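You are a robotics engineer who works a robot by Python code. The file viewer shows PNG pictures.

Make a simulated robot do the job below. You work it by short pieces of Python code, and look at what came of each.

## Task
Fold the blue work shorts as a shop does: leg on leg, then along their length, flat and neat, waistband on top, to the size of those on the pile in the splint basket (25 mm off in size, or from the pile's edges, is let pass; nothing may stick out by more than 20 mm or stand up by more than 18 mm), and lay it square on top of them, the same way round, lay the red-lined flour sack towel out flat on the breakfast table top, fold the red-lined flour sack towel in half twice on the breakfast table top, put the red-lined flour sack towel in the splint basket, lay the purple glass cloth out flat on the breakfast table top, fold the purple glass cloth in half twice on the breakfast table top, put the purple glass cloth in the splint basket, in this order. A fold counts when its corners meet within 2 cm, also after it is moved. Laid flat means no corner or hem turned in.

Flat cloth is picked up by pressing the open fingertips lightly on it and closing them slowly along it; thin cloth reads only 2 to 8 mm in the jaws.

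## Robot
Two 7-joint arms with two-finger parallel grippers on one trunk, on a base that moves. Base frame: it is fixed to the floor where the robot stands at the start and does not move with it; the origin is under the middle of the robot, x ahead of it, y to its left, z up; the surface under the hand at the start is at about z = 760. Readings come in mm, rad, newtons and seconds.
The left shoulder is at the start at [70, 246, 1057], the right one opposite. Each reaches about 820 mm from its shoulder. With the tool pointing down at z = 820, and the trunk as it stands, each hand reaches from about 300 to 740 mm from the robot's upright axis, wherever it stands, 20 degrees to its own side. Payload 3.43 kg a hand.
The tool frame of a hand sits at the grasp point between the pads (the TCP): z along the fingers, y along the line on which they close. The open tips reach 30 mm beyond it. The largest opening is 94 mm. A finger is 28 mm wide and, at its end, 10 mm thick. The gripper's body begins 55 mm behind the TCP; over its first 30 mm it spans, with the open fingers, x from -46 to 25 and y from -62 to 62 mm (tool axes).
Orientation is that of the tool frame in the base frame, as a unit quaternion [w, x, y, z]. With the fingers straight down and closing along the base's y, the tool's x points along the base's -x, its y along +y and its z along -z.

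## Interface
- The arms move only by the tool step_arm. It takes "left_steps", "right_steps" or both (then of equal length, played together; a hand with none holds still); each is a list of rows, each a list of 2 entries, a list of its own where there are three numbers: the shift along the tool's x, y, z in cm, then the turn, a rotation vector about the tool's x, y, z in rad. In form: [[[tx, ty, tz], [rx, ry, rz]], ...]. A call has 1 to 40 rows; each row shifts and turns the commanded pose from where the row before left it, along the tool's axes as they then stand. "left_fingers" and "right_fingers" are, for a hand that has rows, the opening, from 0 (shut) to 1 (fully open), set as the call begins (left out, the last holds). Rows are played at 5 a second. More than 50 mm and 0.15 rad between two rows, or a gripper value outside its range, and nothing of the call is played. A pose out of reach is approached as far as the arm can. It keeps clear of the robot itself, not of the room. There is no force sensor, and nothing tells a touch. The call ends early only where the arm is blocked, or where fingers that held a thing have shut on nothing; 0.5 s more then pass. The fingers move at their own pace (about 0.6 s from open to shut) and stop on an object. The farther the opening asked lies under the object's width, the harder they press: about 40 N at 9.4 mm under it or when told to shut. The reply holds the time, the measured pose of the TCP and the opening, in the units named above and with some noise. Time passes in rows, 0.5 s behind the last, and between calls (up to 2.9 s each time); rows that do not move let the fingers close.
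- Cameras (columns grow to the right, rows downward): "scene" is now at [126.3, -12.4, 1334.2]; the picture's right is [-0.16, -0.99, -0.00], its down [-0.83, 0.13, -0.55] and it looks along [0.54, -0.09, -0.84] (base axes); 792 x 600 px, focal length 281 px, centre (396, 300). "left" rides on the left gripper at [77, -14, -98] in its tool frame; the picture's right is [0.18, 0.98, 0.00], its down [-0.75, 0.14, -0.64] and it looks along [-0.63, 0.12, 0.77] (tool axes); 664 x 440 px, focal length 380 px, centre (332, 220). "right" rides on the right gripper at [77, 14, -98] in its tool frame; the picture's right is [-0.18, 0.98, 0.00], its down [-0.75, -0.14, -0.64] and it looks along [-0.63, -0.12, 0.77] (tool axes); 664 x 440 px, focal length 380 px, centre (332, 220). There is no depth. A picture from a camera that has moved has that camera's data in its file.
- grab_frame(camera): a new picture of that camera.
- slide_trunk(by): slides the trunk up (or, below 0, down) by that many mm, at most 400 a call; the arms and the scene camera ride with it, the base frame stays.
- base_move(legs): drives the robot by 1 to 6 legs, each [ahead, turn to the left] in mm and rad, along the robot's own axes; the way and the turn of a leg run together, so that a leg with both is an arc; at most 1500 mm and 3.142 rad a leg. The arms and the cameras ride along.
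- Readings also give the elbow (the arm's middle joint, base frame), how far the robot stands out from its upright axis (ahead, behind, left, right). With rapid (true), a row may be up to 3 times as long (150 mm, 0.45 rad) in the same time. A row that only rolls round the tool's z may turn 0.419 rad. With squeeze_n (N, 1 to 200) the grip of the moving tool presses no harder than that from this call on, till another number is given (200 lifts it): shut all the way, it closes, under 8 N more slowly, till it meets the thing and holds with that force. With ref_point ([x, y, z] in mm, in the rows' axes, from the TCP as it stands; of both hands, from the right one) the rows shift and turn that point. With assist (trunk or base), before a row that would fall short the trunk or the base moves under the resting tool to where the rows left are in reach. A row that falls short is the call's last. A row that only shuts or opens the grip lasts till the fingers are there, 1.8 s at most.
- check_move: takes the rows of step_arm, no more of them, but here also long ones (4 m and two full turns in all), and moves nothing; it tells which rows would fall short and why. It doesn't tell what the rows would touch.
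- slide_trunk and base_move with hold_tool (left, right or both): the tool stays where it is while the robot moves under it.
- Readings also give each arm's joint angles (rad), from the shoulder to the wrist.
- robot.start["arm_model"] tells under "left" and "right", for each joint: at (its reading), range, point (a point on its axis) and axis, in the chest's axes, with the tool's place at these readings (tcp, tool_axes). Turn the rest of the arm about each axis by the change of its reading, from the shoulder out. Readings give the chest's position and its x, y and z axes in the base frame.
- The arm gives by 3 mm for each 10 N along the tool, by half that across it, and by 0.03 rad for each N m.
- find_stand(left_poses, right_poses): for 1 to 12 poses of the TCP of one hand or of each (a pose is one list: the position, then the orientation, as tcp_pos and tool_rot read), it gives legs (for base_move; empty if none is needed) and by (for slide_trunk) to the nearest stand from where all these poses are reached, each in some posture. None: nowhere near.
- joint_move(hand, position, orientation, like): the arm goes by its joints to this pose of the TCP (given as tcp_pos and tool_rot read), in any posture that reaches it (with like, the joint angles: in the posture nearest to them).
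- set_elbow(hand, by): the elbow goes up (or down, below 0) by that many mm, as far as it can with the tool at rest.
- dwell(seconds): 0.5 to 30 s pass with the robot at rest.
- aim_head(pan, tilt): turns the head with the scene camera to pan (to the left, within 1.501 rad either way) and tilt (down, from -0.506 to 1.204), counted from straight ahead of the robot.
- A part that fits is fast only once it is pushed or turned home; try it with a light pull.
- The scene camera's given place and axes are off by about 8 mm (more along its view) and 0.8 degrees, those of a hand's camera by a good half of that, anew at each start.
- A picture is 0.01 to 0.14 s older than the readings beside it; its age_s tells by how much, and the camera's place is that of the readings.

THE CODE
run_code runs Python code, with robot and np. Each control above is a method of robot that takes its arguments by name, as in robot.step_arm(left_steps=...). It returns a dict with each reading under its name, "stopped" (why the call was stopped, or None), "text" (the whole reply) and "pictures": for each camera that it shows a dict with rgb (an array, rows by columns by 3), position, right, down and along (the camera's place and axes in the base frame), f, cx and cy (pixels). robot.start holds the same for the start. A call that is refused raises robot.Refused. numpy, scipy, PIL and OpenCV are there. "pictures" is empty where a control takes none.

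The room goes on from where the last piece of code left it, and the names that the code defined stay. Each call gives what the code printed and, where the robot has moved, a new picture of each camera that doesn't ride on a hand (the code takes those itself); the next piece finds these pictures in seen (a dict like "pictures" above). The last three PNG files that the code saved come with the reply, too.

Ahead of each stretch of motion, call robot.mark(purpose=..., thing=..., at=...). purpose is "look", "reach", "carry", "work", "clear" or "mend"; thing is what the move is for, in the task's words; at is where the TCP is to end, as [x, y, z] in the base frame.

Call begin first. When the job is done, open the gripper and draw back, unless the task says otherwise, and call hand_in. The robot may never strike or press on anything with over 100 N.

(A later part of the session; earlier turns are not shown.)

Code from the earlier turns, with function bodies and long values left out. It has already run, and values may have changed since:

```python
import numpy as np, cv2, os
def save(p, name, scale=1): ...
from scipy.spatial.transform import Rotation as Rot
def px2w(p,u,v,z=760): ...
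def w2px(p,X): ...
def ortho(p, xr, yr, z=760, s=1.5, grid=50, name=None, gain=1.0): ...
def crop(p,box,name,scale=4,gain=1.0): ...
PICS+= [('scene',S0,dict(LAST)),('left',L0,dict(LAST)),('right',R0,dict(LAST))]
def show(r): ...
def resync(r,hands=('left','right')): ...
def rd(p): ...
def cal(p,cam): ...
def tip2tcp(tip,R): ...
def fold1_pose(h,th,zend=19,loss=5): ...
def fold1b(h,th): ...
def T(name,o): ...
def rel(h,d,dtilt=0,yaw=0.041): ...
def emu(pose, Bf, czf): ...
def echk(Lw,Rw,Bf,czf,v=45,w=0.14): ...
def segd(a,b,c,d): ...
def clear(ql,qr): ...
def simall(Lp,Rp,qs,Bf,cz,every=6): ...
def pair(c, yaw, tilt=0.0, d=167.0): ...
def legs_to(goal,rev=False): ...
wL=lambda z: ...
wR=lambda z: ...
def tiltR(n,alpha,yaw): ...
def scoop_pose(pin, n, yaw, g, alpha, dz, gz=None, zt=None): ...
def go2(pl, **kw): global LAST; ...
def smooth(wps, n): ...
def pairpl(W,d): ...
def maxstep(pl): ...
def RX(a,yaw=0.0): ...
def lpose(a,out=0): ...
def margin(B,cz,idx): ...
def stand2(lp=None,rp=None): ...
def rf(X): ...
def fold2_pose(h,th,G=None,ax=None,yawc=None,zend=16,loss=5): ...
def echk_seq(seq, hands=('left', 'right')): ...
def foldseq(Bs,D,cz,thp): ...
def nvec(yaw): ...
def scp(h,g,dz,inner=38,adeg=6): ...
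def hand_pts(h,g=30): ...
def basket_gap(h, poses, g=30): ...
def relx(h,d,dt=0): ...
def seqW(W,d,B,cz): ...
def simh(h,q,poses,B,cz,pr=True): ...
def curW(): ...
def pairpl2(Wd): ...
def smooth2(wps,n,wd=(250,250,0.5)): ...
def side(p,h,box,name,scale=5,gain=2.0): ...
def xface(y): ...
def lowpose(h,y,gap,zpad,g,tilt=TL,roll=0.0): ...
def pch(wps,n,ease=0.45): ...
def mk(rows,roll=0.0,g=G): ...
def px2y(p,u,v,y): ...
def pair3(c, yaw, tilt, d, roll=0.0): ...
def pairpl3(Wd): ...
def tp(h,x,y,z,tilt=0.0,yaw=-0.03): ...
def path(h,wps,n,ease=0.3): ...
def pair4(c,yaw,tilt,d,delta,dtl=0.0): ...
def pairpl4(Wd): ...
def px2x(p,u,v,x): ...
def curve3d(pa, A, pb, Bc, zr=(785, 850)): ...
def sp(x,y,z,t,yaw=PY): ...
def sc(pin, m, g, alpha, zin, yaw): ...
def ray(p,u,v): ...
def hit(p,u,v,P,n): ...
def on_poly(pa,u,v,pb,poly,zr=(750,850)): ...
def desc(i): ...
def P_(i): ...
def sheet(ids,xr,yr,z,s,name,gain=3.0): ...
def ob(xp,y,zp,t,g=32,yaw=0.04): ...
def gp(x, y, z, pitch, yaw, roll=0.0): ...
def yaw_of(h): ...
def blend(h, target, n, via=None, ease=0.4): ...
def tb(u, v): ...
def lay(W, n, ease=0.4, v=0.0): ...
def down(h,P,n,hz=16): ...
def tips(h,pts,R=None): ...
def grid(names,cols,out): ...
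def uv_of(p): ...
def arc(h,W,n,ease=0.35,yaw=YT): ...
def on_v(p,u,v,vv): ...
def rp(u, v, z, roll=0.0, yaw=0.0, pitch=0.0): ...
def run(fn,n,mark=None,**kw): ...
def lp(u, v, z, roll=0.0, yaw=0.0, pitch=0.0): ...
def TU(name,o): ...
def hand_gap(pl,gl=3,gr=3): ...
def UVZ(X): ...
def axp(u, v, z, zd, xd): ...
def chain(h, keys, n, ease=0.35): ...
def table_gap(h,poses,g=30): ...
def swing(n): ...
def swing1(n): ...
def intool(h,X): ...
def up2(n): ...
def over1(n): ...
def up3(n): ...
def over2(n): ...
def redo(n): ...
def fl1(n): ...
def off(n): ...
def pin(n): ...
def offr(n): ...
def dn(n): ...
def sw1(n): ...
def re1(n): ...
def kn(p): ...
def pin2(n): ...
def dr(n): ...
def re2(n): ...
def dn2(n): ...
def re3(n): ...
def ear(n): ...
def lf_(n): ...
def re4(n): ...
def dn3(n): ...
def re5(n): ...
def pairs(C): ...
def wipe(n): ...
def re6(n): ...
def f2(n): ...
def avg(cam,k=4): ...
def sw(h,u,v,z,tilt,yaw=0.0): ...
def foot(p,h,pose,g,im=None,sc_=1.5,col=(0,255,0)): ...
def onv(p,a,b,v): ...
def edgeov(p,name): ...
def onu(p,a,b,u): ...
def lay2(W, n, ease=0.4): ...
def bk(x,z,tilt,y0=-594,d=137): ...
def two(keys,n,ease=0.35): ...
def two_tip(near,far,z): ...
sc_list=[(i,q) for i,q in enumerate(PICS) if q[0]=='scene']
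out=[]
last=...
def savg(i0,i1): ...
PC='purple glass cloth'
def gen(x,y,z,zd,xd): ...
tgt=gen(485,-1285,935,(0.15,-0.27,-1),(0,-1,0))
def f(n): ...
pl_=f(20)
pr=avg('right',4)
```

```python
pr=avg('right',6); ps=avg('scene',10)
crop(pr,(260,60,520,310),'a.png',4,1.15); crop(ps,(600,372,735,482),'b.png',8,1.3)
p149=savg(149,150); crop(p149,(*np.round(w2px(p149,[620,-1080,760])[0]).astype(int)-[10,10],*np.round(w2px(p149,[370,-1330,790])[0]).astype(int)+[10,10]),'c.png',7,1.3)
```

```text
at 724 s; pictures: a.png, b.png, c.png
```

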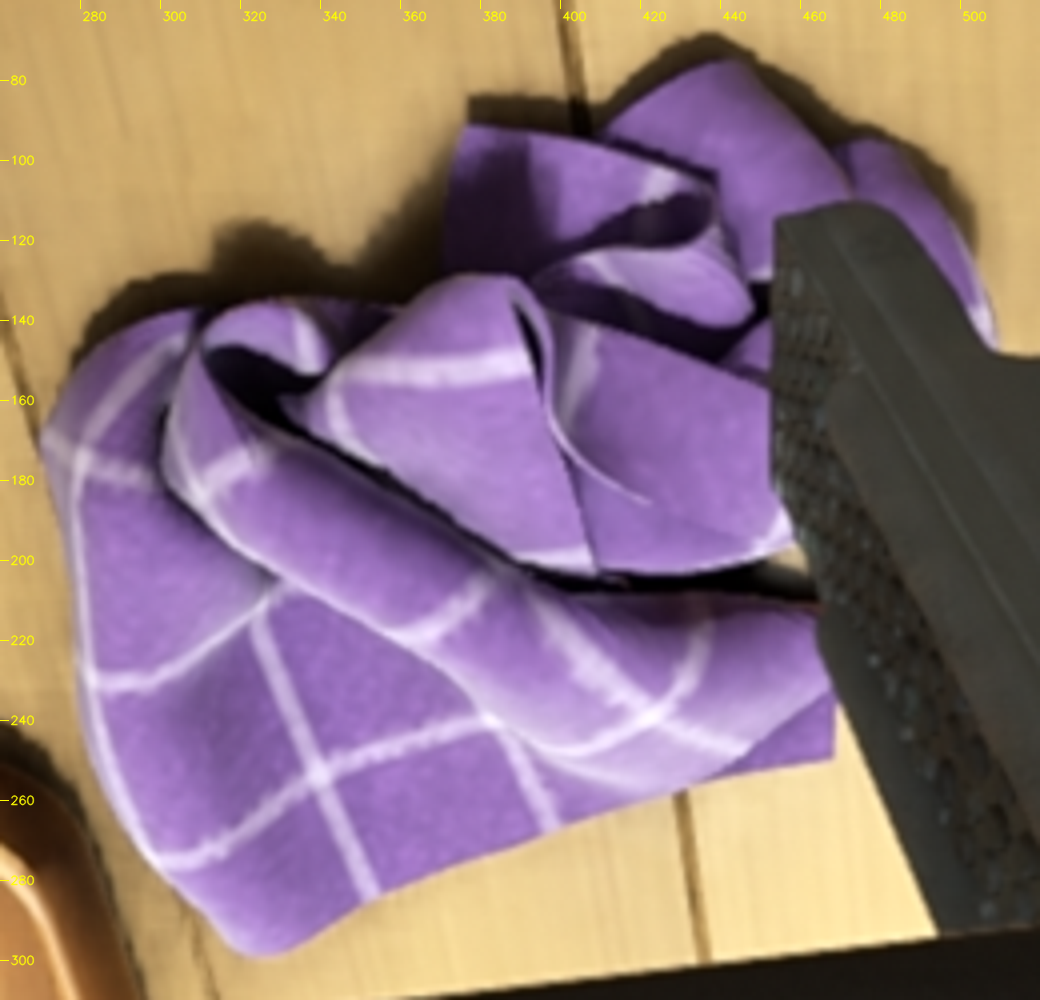

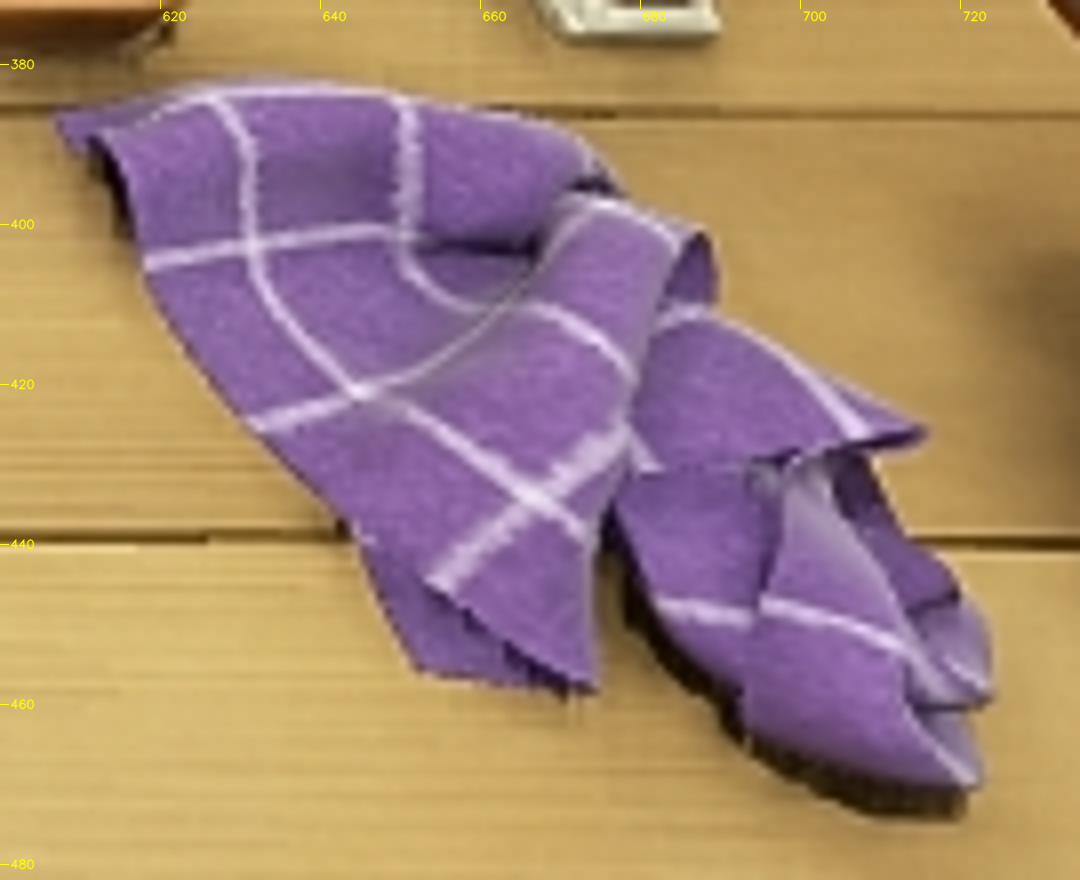

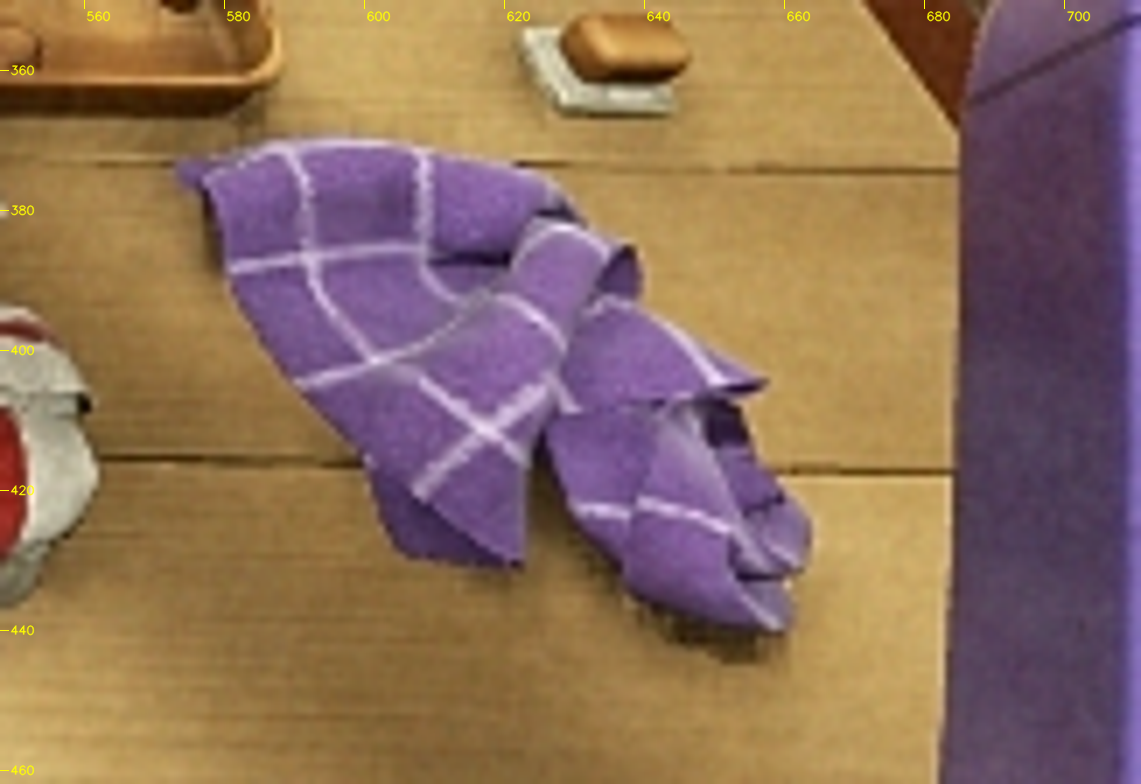

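```python
T('B',[(pr,468,249.5),(ps,652,455.5)])
T('e1',[(pr,353,284),(ps,618,405)])
T('e2',[(pr,398,267),(ps,631,425.5)])
T('e3',[(pr,446,248),(ps,654,445)])
T('x11',[(pr,340,253.5),(ps,632,402.5)])
T('x21',[(pr,383,240),(ps,644.5,421)])
T('x31',[(pr,423,239),(ps,667.5,434)])
T('x01',[(pr,301,275),(ps,626,384)])
T('far fold',[(pr,327,299),(ps,611.5,389)])
T('peak',[(pr,422,185),(ps,716,426)])
T('peak b',[(pr,390,130),(ps,716,426)])
T('flap corner',[(pr,410,203),(ps,682.5,430.5)])
print('A',px2w(ps,606.5,386.5,761),'C',px2w(pr,376,91,762),px2w(pr,376,91,775),'fold near',px2w(ps,674.5,458,768))
for z in (770,790,810,830): print(z,np.round(px2w(ps,716,426,z)),np.round(w2px(pr,px2w(ps,716,426,z))[0]),np.round(w2px(ps,px2w(pr,422,185,z))[0]),np.round(w2px(ps,px2w(pr,376,91,z))[0]))
```

```text
B [  418.5 -1141.    758.6] [1.3 1.3]
e1 [  527.1 -1113.1   764.4] [0.8 0.8]
e2 [  481.8 -1126.2   758.1] [0.7 0.7]
e3 [  437.8 -1149.3   767.9] [1.4 1.4]
x11 [  534.2 -1149.1   765.6] [1.3 1.3]
x21 [  492.  -1159.1   762.9] [1. 1.]
x31 [  455.9 -1172.4   790.5] [1.2 1.2]
x01 [  571.  -1140.1   786. ] [2.5 2.5]
far fold [  556.9 -1104.4   777.7] [5.1 5.1]
peak [  456.4 -1237.3   841.1] [5.6 5.6]
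peak b [  471.  -1268.5   810.9] [2.1 2.1]
flap corner [  463.5 -1206.5   793.9] [1.8 1.8]
A [  576.75545946 -1108.35362781   761.        ] C [  479.93683559 -1289.50917608   762.        ] [  478.58212885 -1291.0618905    775.        ] fold near [  415.02693986 -1179.03428981   768.        ]
770 [  488. -1311.   770.] [360.  64.] [681. 440.] [709. 430.]
790 [  481. -1290.   790.] [371.  96.] [691. 438.] [718. 428.]
810 [  473. -1269.   810.] [383. 130.] [702. 436.] [728. 426.]
830 [  466. -1248.   830.] [397. 168.] [714. 433.] [738. 424.]
at 724 s; pictures: none, as the robot has not moved
```

```python
prH=pr
tgt=gen(476,-1266,848,(0.12,-0.1,-1),(0,-1,0))
r=run(lambda n:{'right':blend('right',tgt,n)},6,('reach',PC,'right'),rf=0.6)
pr=avg('right',4); ps=avg('scene',6); save(pr,'r.png',1.8); crop(ps,(640,360,790,482),'b.png',7,1.3)
```

```text
6 rows {'right': (17.5, 0.033)}
t 725.8 stopped None base [110.2, -591.8, 0.061] chest z 1152
 left [ 611.  -450.3 1014.4] err [-0.1  0.1  0.7] rot err 0.006 w 19.0 j [1.23 0.62 2.08 1.91 0.28 2.28 1.84] elbow [396.0, -180.0, 1081.0]
 right [  471.7 -1262.8   878.4] err [-0.7  0.2  0.8] rot err 0.007 w 56.1 j [ 1.99  1.93  1.07  1.52 -1.31 -1.58 -1.39] elbow [142.0, -1115.0, 1107.0]
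at 726 s; pictures: scene, r.png, b.png
```

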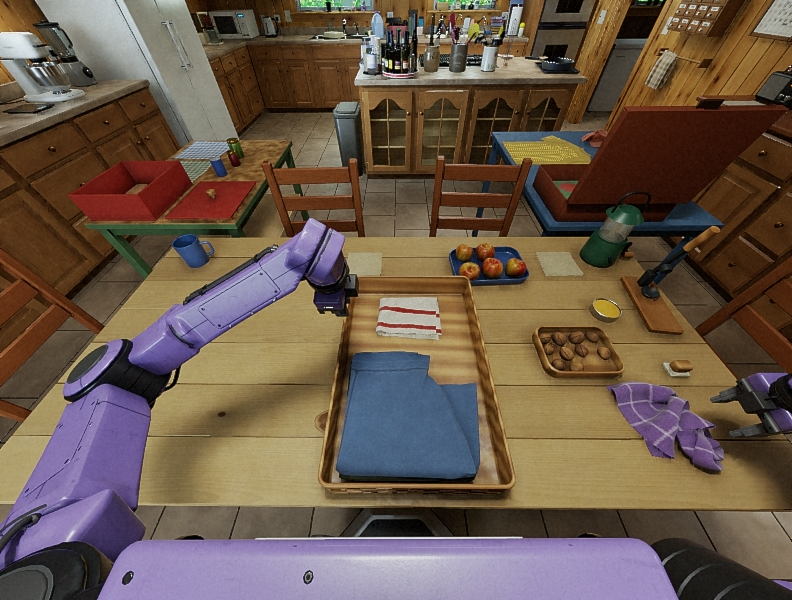

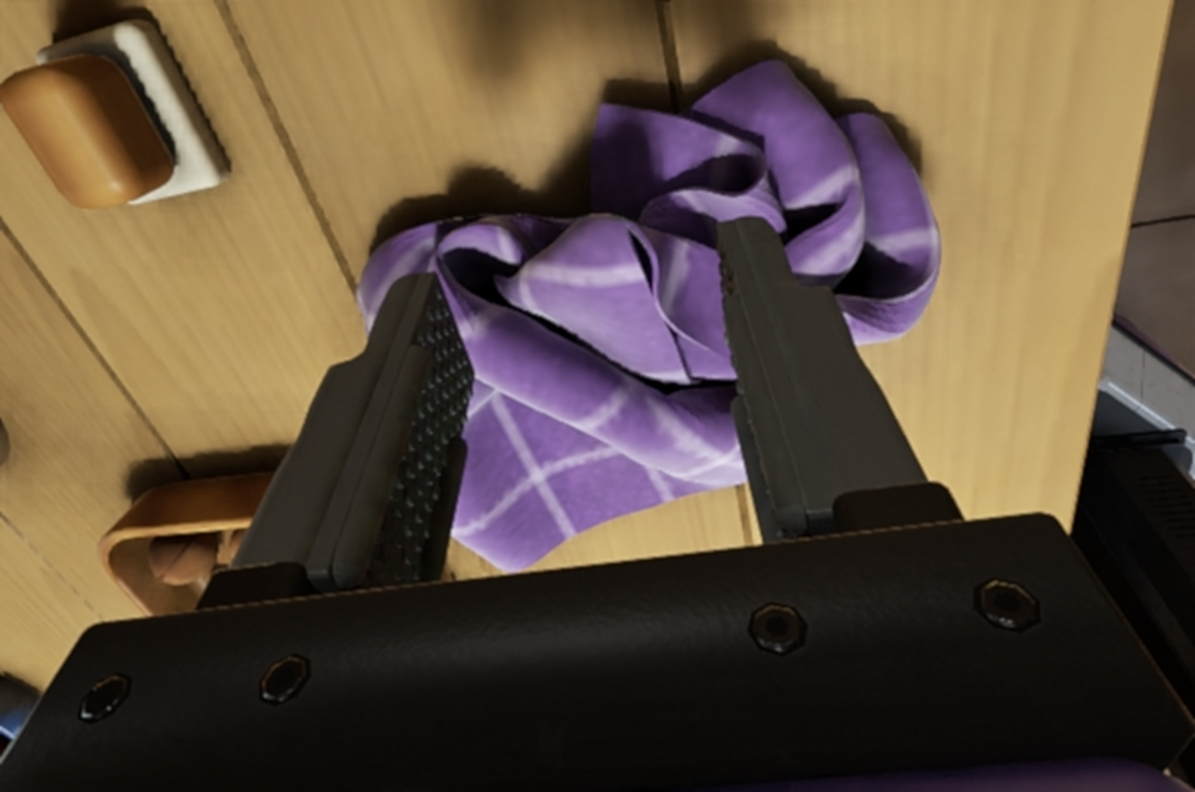

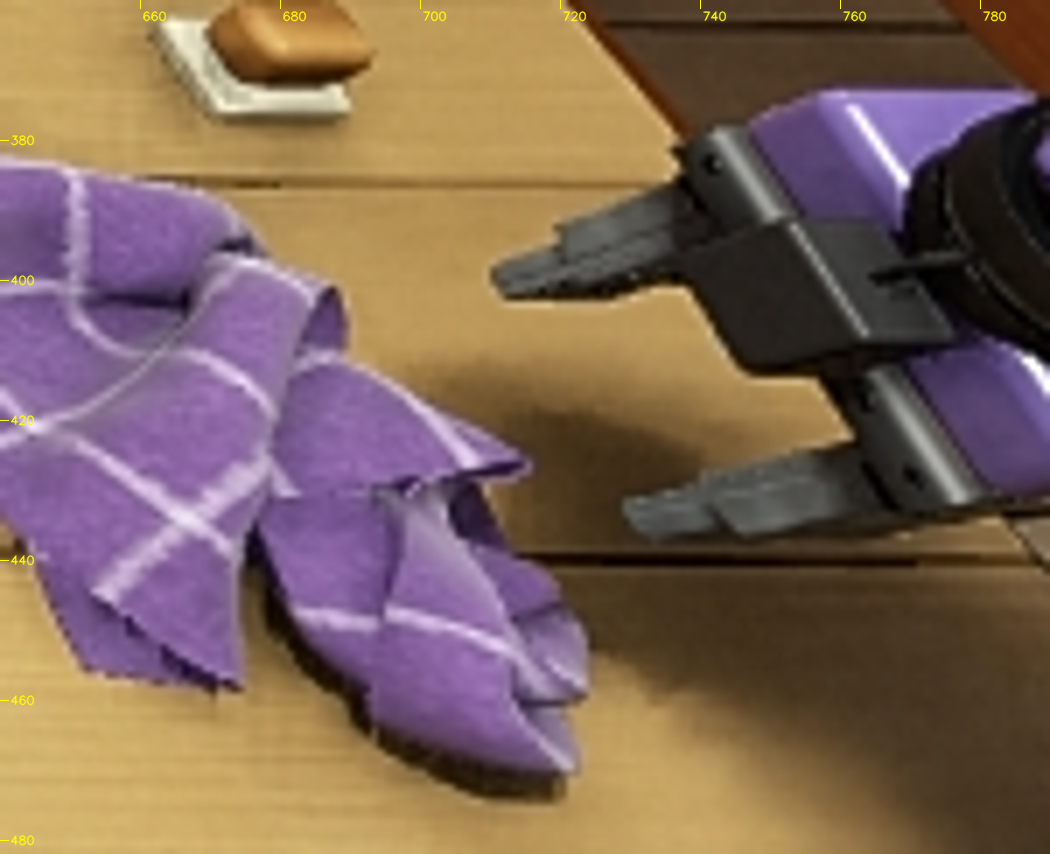

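```python
pr=avg('right',8); crop(pr,(260,20,530,240),'a.png',4,1.15)
T('peak',[(prH,389,131),(pr,348,122.5),(ps,716,426)])
T('peak2',[(prH,389,131),(pr,348,122.5)])
T('hem1 end',[(prH,409,202),(pr,382,211),(ps,682.5,430.5)])
T('stripe at hem',[(prH,391,152),(pr,356,150),(ps,707.5,426)])
T('C',[(prH,376,91),(pr,334.5,57.5)])
T('stripe x',[(prH,343,155),(pr,288,152),(ps,682,413)])
T('loop',[(prH,410,125),(pr,392,110)])
```

```text
peak [  471.1 -1268.7   810.4] [1.4 1.1 2.1]
peak2 [  470.7 -1267.4   805.1] [0.6 0.6]
hem1 end [  463.5 -1207.7   792.4] [1.1 1.4 2.2]
stripe at hem [  470.9 -1253.4   807.3] [0.8 1.9 2.3]
C [  479.2 -1289.5   765. ] [0.5 0.5]
stripe x [  512.1 -1245.7   776.4] [1.3 1.5 0.4]
loop [  453.6 -1265.9   790.3] [2.5 2.5]
at 726 s; pictures: a.png
```

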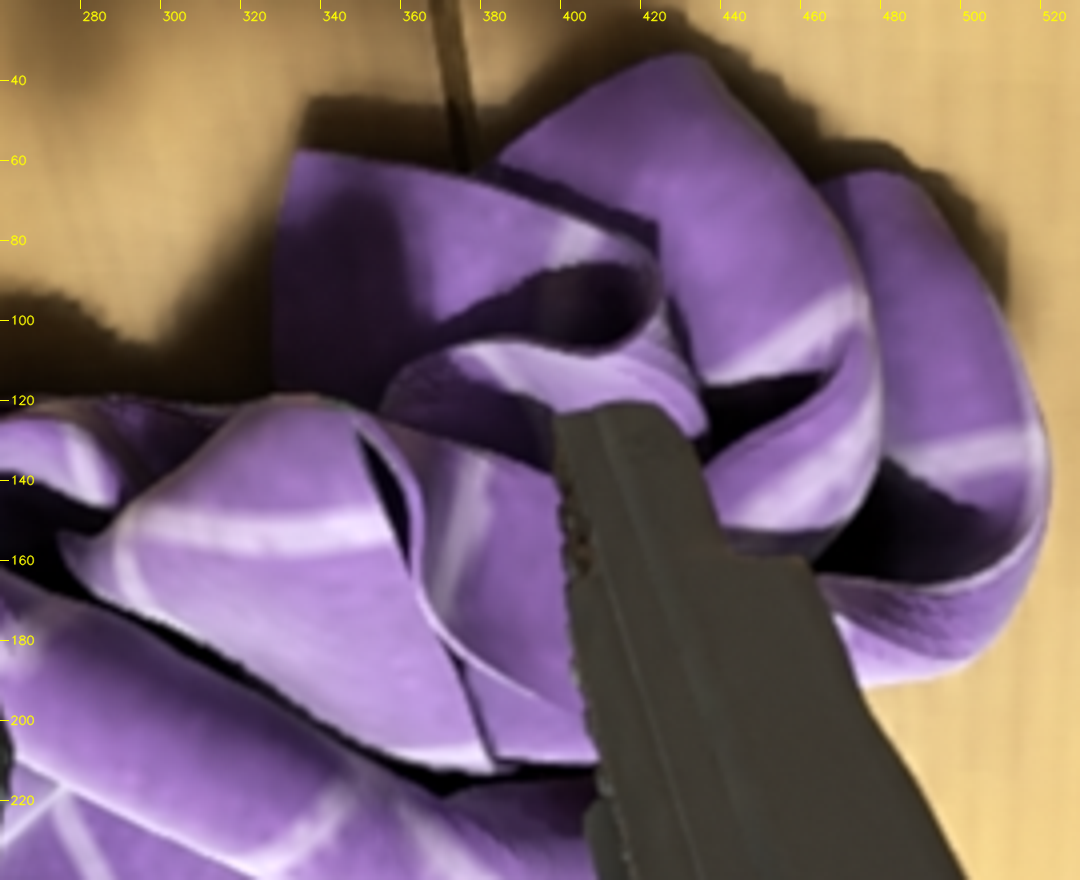

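```python
tgt=gen(475,-1259,793.5,(0.2,0.0,-1),(0.12,-1,0))
r=run(lambda n:{'right':blend('right',tgt,n,via=[(0.5,472,-1261,820)])},5,('reach',PC,'right'),rf=0.36)
pr=avg('right',4); ps=avg('scene',6); crop(pr,(180,40,520,320),'r.png',3,1.2); crop(ps,(640,360,790,482),'b.png',7,1.3)
```

```text
5 rows {'right': (13.4, 0.041)}
t 727.8 stopped None base [110.2, -591.8, 0.061] chest z 1152
 left [ 611.1 -450.3 1014.3] err [-0.   0.1  0.6] rot err 0.006 w 19.0 j [1.23 0.62 2.08 1.91 0.28 2.28 1.84] elbow [396.0, -180.0, 1081.0]
 right [  468.4 -1259.2   823.4] err [-0.7 -0.2  0.5] rot err 0.005 w 34.0 j [ 2.09  1.96  0.87  1.44 -1.27 -1.36 -1.7 ] elbow [140.0, -1112.0, 1091.9]
at 728 s; pictures: scene, r.png, b.png
```

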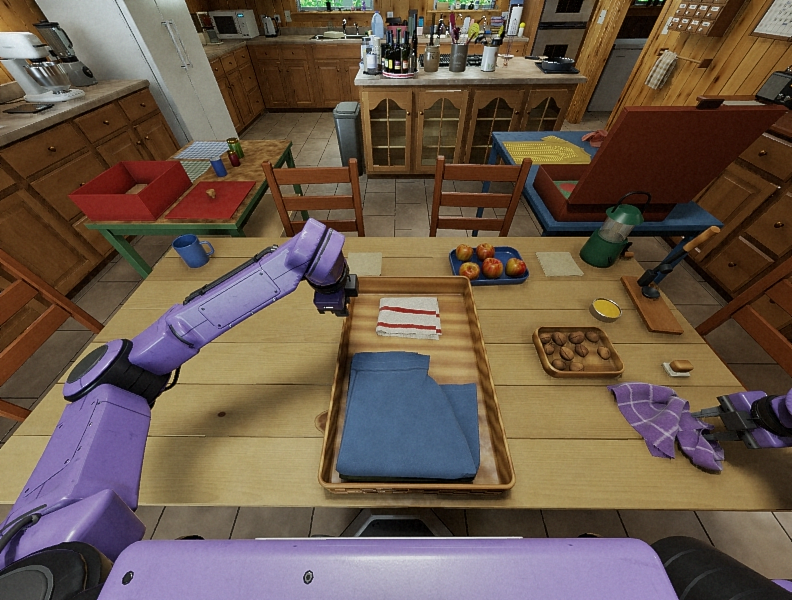

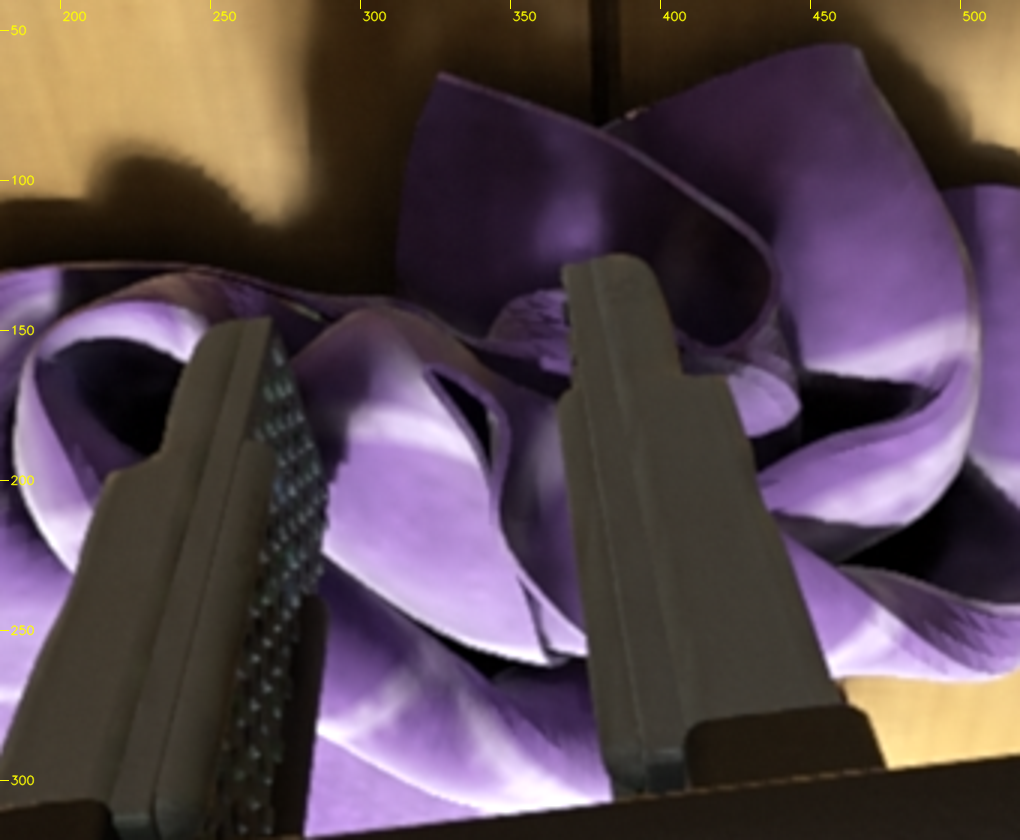

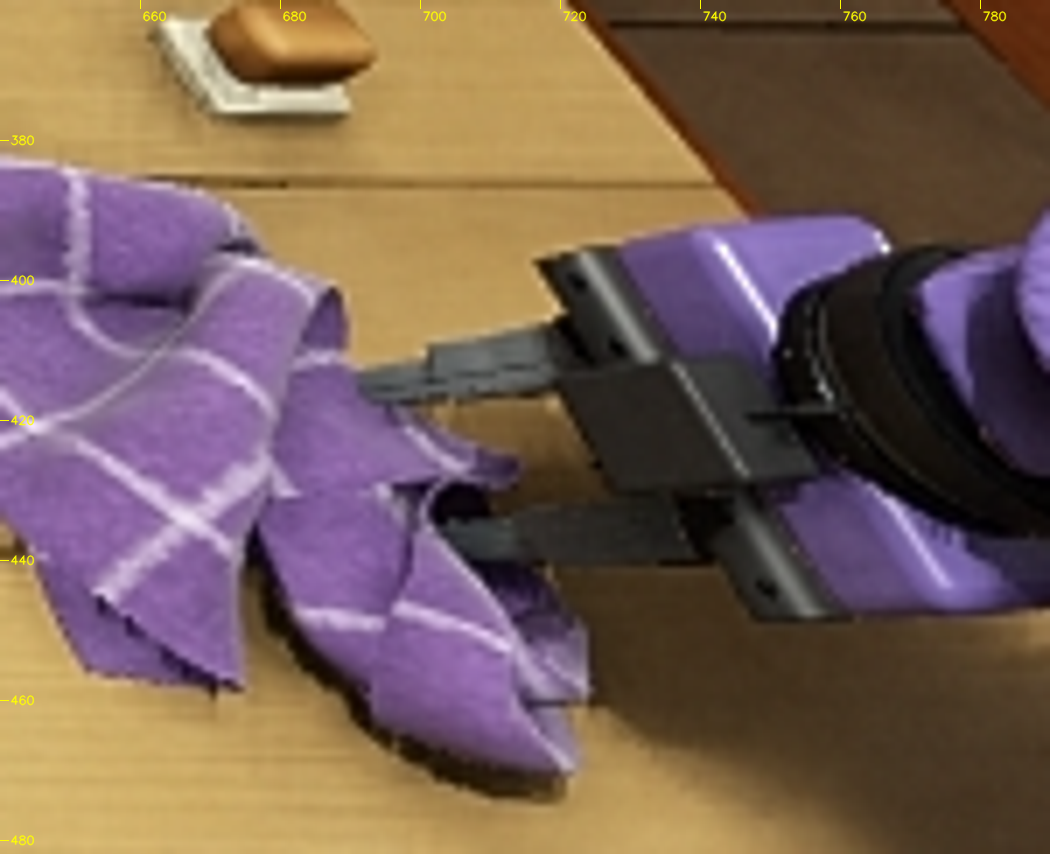

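```python
tgt=gen(476.5,-1259,791.5,(0.2,0.0,-1),(0.12,-1,0))
r=run(lambda n:{'right':chain('right',[(0.3,tgt),(1,tgt)],n,0)},6,('reach',PC,'right'),rf=0,squeeze_n=22)
pr=avg('right',4); ps=avg('scene',6); crop(pr,(180,40,520,320),'r.png',3,1.2); crop(ps,(640,360,790,482),'b.png',7,1.3)
```

```text
6 rows {'right': (1.8, 0.0)}
t 729.5 stopped None base [110.2, -591.8, 0.061] chest z 1152
 left [ 611.  -450.3 1014.4] err [-0.1  0.1  0.7] rot err 0.006 w 19.0 j [1.23 0.62 2.08 1.91 0.28 2.28 1.84] elbow [396.0, -180.0, 1081.0]
 right [  469.4 -1258.8   821.2] err [-1.2  0.2  0.3] rot err 0.005 w 2.7 j [ 2.09  1.95  0.86  1.43 -1.27 -1.36 -1.7 ] elbow [142.0, -1112.0, 1093.0]
at 729 s; pictures: scene, r.png, b.png
```

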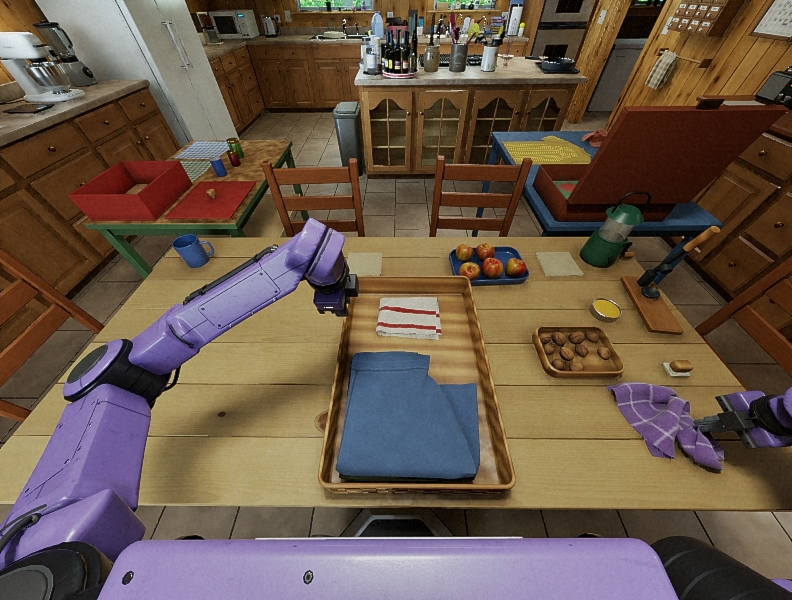

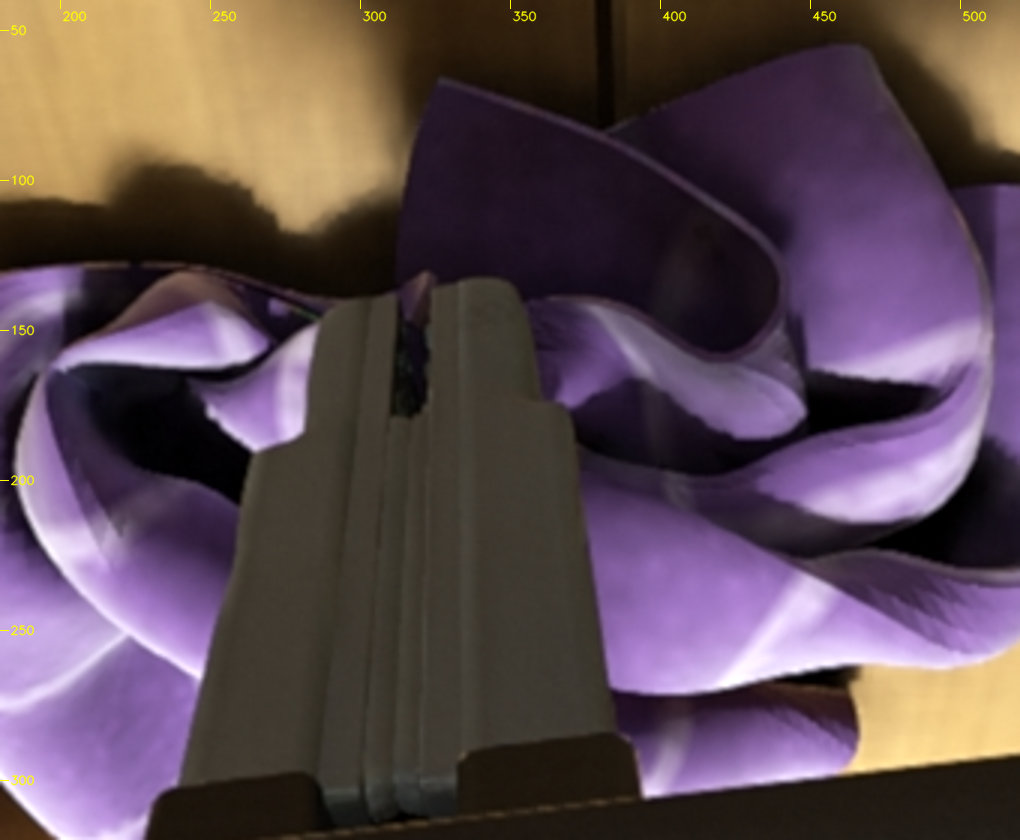

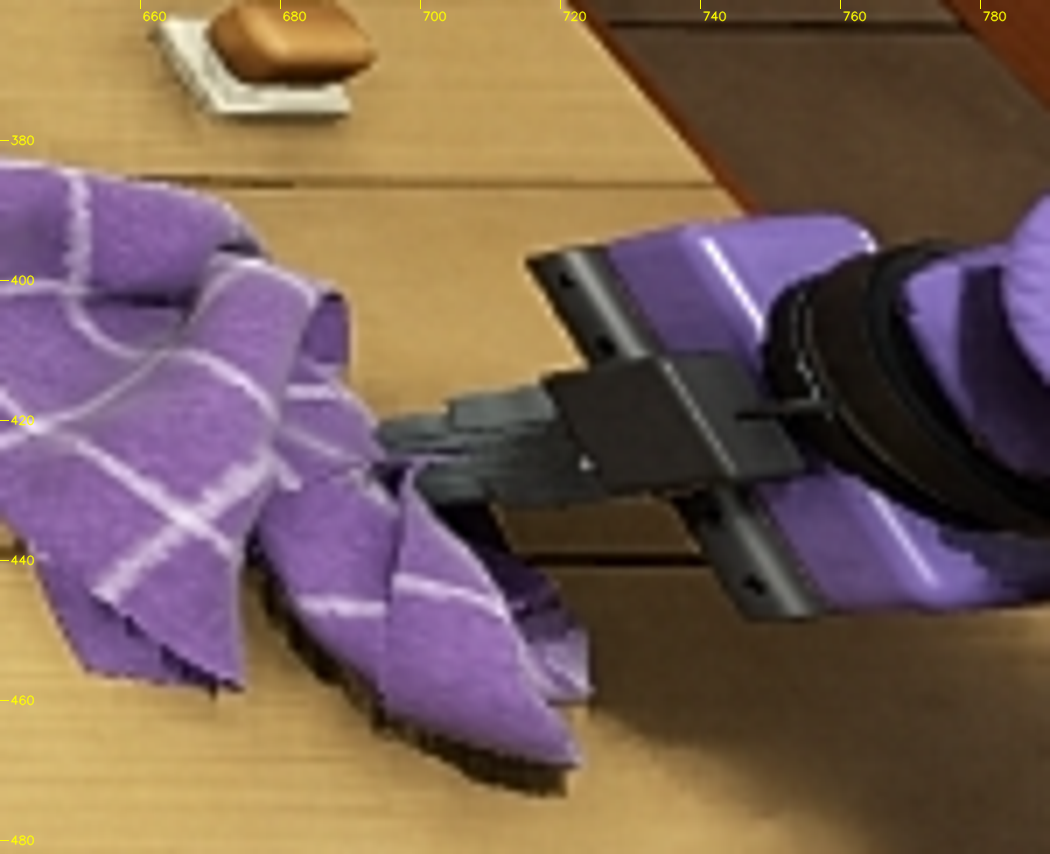

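```python
tgt=gen(440,-1130,1200,(0.7,-0.25,-1),(0.0,-1,0))
def f(n): return {'right':blend('right',tgt,n,via=[(0.25,468,-1245,880,0.1),(0.6,450,-1195,1050,0.55)])}
r=run(f,16,('carry',PC,'right'))
pr=avg('right',2); ps=avg('scene',4); save(pr,'r.png',1.2); crop(ps,(560,250,792,520),'b.png',4,1.3)
```

```text
16 rows {'right': (41.5, 0.056)}
t 733.1 stopped None base [110.2, -591.8, 0.061] chest z 1153
 left [ 610.9 -450.1 1014.4] err [-0.2  0.3  0.7] rot err 0.006 w 19.0 j [1.22 0.62 2.08 1.91 0.28 2.28 1.84] elbow [395.0, -180.0, 1081.0]
 right [  422.2 -1122.8  1224.8] err [-0.9  1.2  0.7] rot err 0.002 w 2.7 j [ 1.81  2.11  2.19  2.11 -0.73 -2.18 -0.71] elbow [80.0, -1100.0, 1139.0]
at 736 s; pictures: scene, r.png, b.png
```

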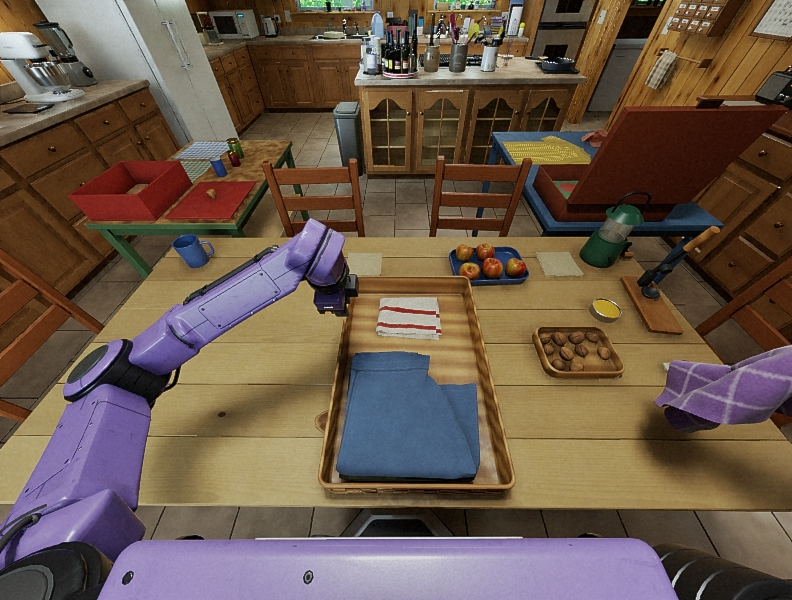

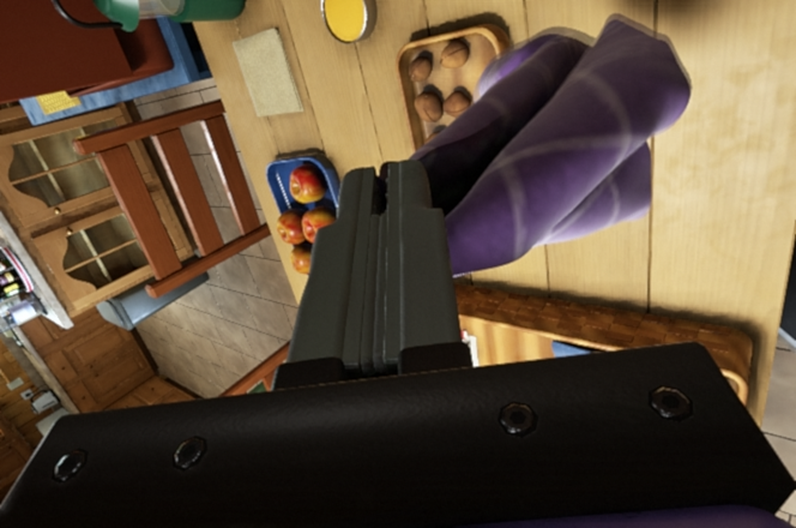

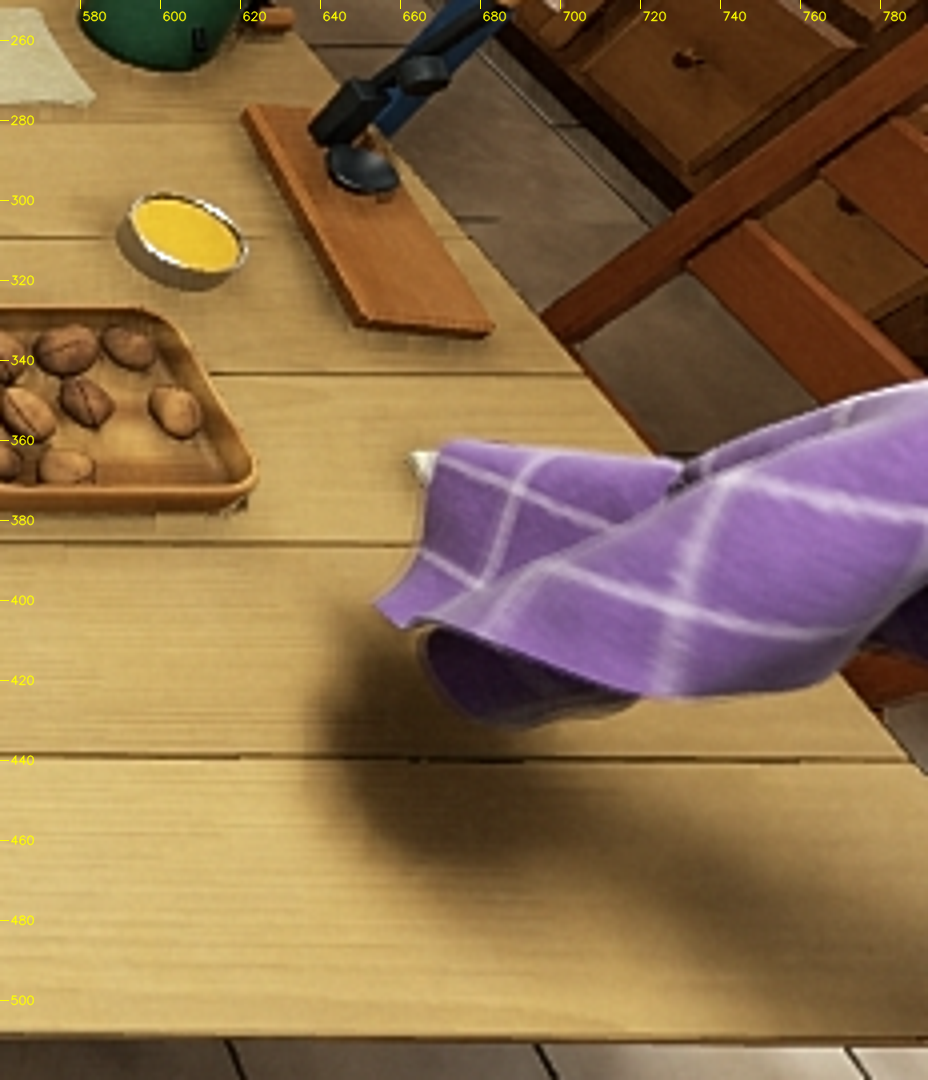

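```python
print([np.round(px2w(ps,653,401,z)) for z in (840,870,900)])
robot.mark(purpose='carry',thing=PC,at=[422.,-1123.,1225.])
r=robot.base_move(legs=[[0.0,-0.95]],hold_tool='right'); LAST=r; resync(r); show(r)
ps=avg('scene',6); pl=avg('left',2); pr=avg('right',2); save(pl,'l.png',1.2); save(pr,'r.png',1.2); crop(ps,(330,130,560,400),'a.png',4,1.2)
```

```text
[array([  510., -1137.,   840.]), array([  496., -1110.,   870.]), array([  483., -1084.,   900.])]
t 744.8 stopped None base [106.3, -591.7, -0.898] chest z 1153
 left [ 511.5 -921.1 1014.6] err [0. 0. 0.] rot err 0.000 w 19.0 j [1.23 0.62 2.07 1.91 0.29 2.28 1.84] elbow [609.0, -590.0, 1082.0]
 right [  418.5 -1125.5  1224.9] err [0. 0. 0.] rot err 0.000 w 2.7 j [ 1.73  0.52  2.01  1.44 -1.16 -1.82 -0.91] elbow [23.0, -1076.0, 1207.0]
at 746 s; pictures: scene, l.png, r.png, a.png
```

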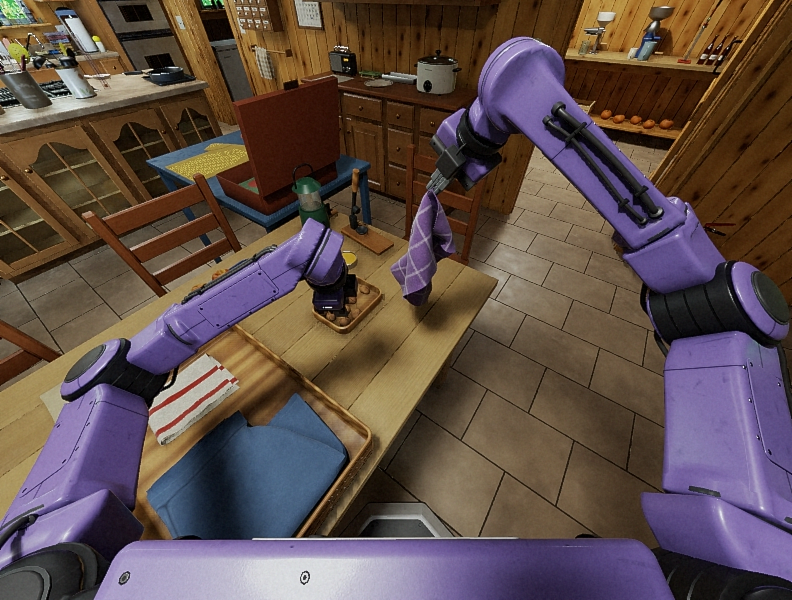

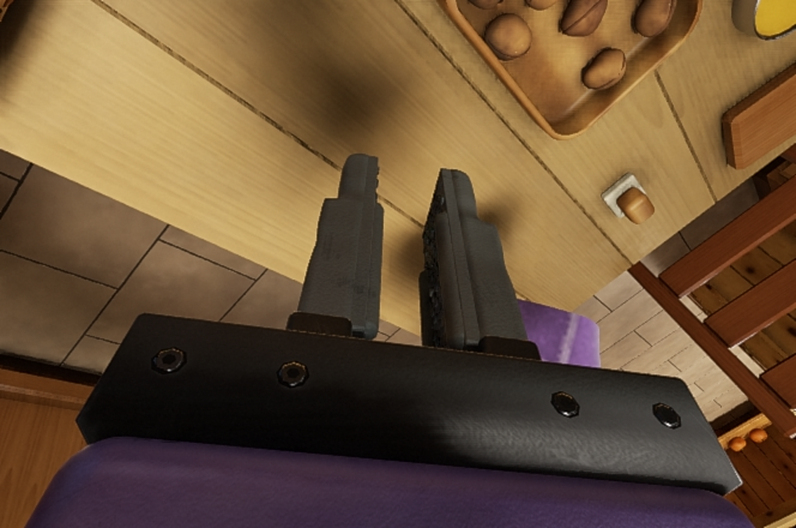

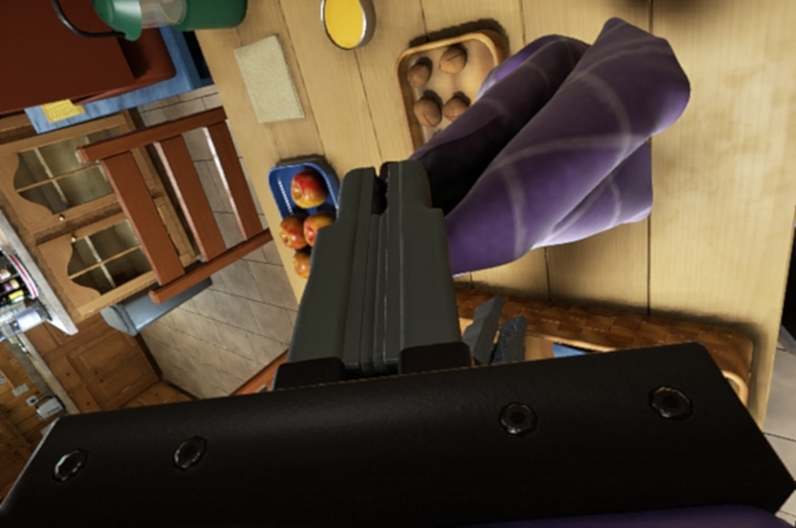

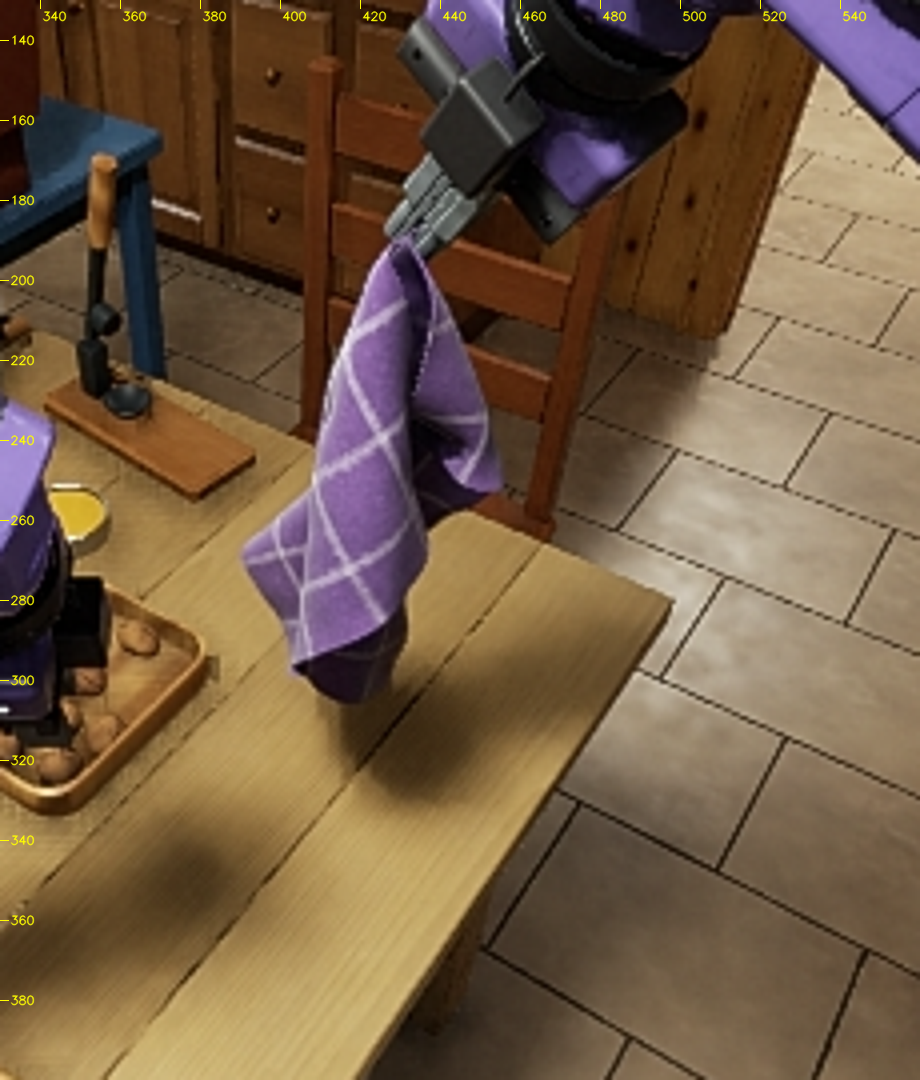

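```python
psA=ps; prA=pr
def aimpose(tip,heading,pitch,roll=0.0):
    # tool points along heading, pitched down by pitch; camera below (roll 0), roll turns about the tool's z
    zd=np.array([np.cos(heading)*np.cos(pitch),np.sin(heading)*np.cos(pitch),-np.sin(pitch)])
    xd=Rot.from_rotvec(zd*roll).apply([-np.cos(heading)*np.sin(pitch),-np.sin(heading)*np.sin(pitch),-np.cos(pitch)])
    return gen(*tip,zd,xd)
tgt=aimpose((490,-945,1000),-1.75,0.42)
r=run(lambda n:{'left':blend('left',tgt,n)},8,('reach',PC,'left'),lf=1.0)
ps=avg('scene',6); pl=avg('left',4); save(pl,'l.png',1.8)
```

```text
11 rows {'left': (2.4, 0.142)}
t 749.3 stopped None base [106.3, -591.7, -0.898] chest z 1152
 left [ 496.1 -919.2 1011.6] err [ 1.2 -1.2 -0.6] rot err 0.012 w 93.5 j [0.45 0.96 2.56 2.26 0.8  0.84 3.01] elbow [584.0, -429.1, 1000.0]
 right [  418.4 -1125.6  1224.8] err [-0.1 -0.1 -0.1] rot err 0.000 w 2.7 j [ 1.73  0.52  2.01  1.44 -1.16 -1.83 -0.91] elbow [24.0, -1076.0, 1207.0]
at 749 s; pictures: scene, l.png
```

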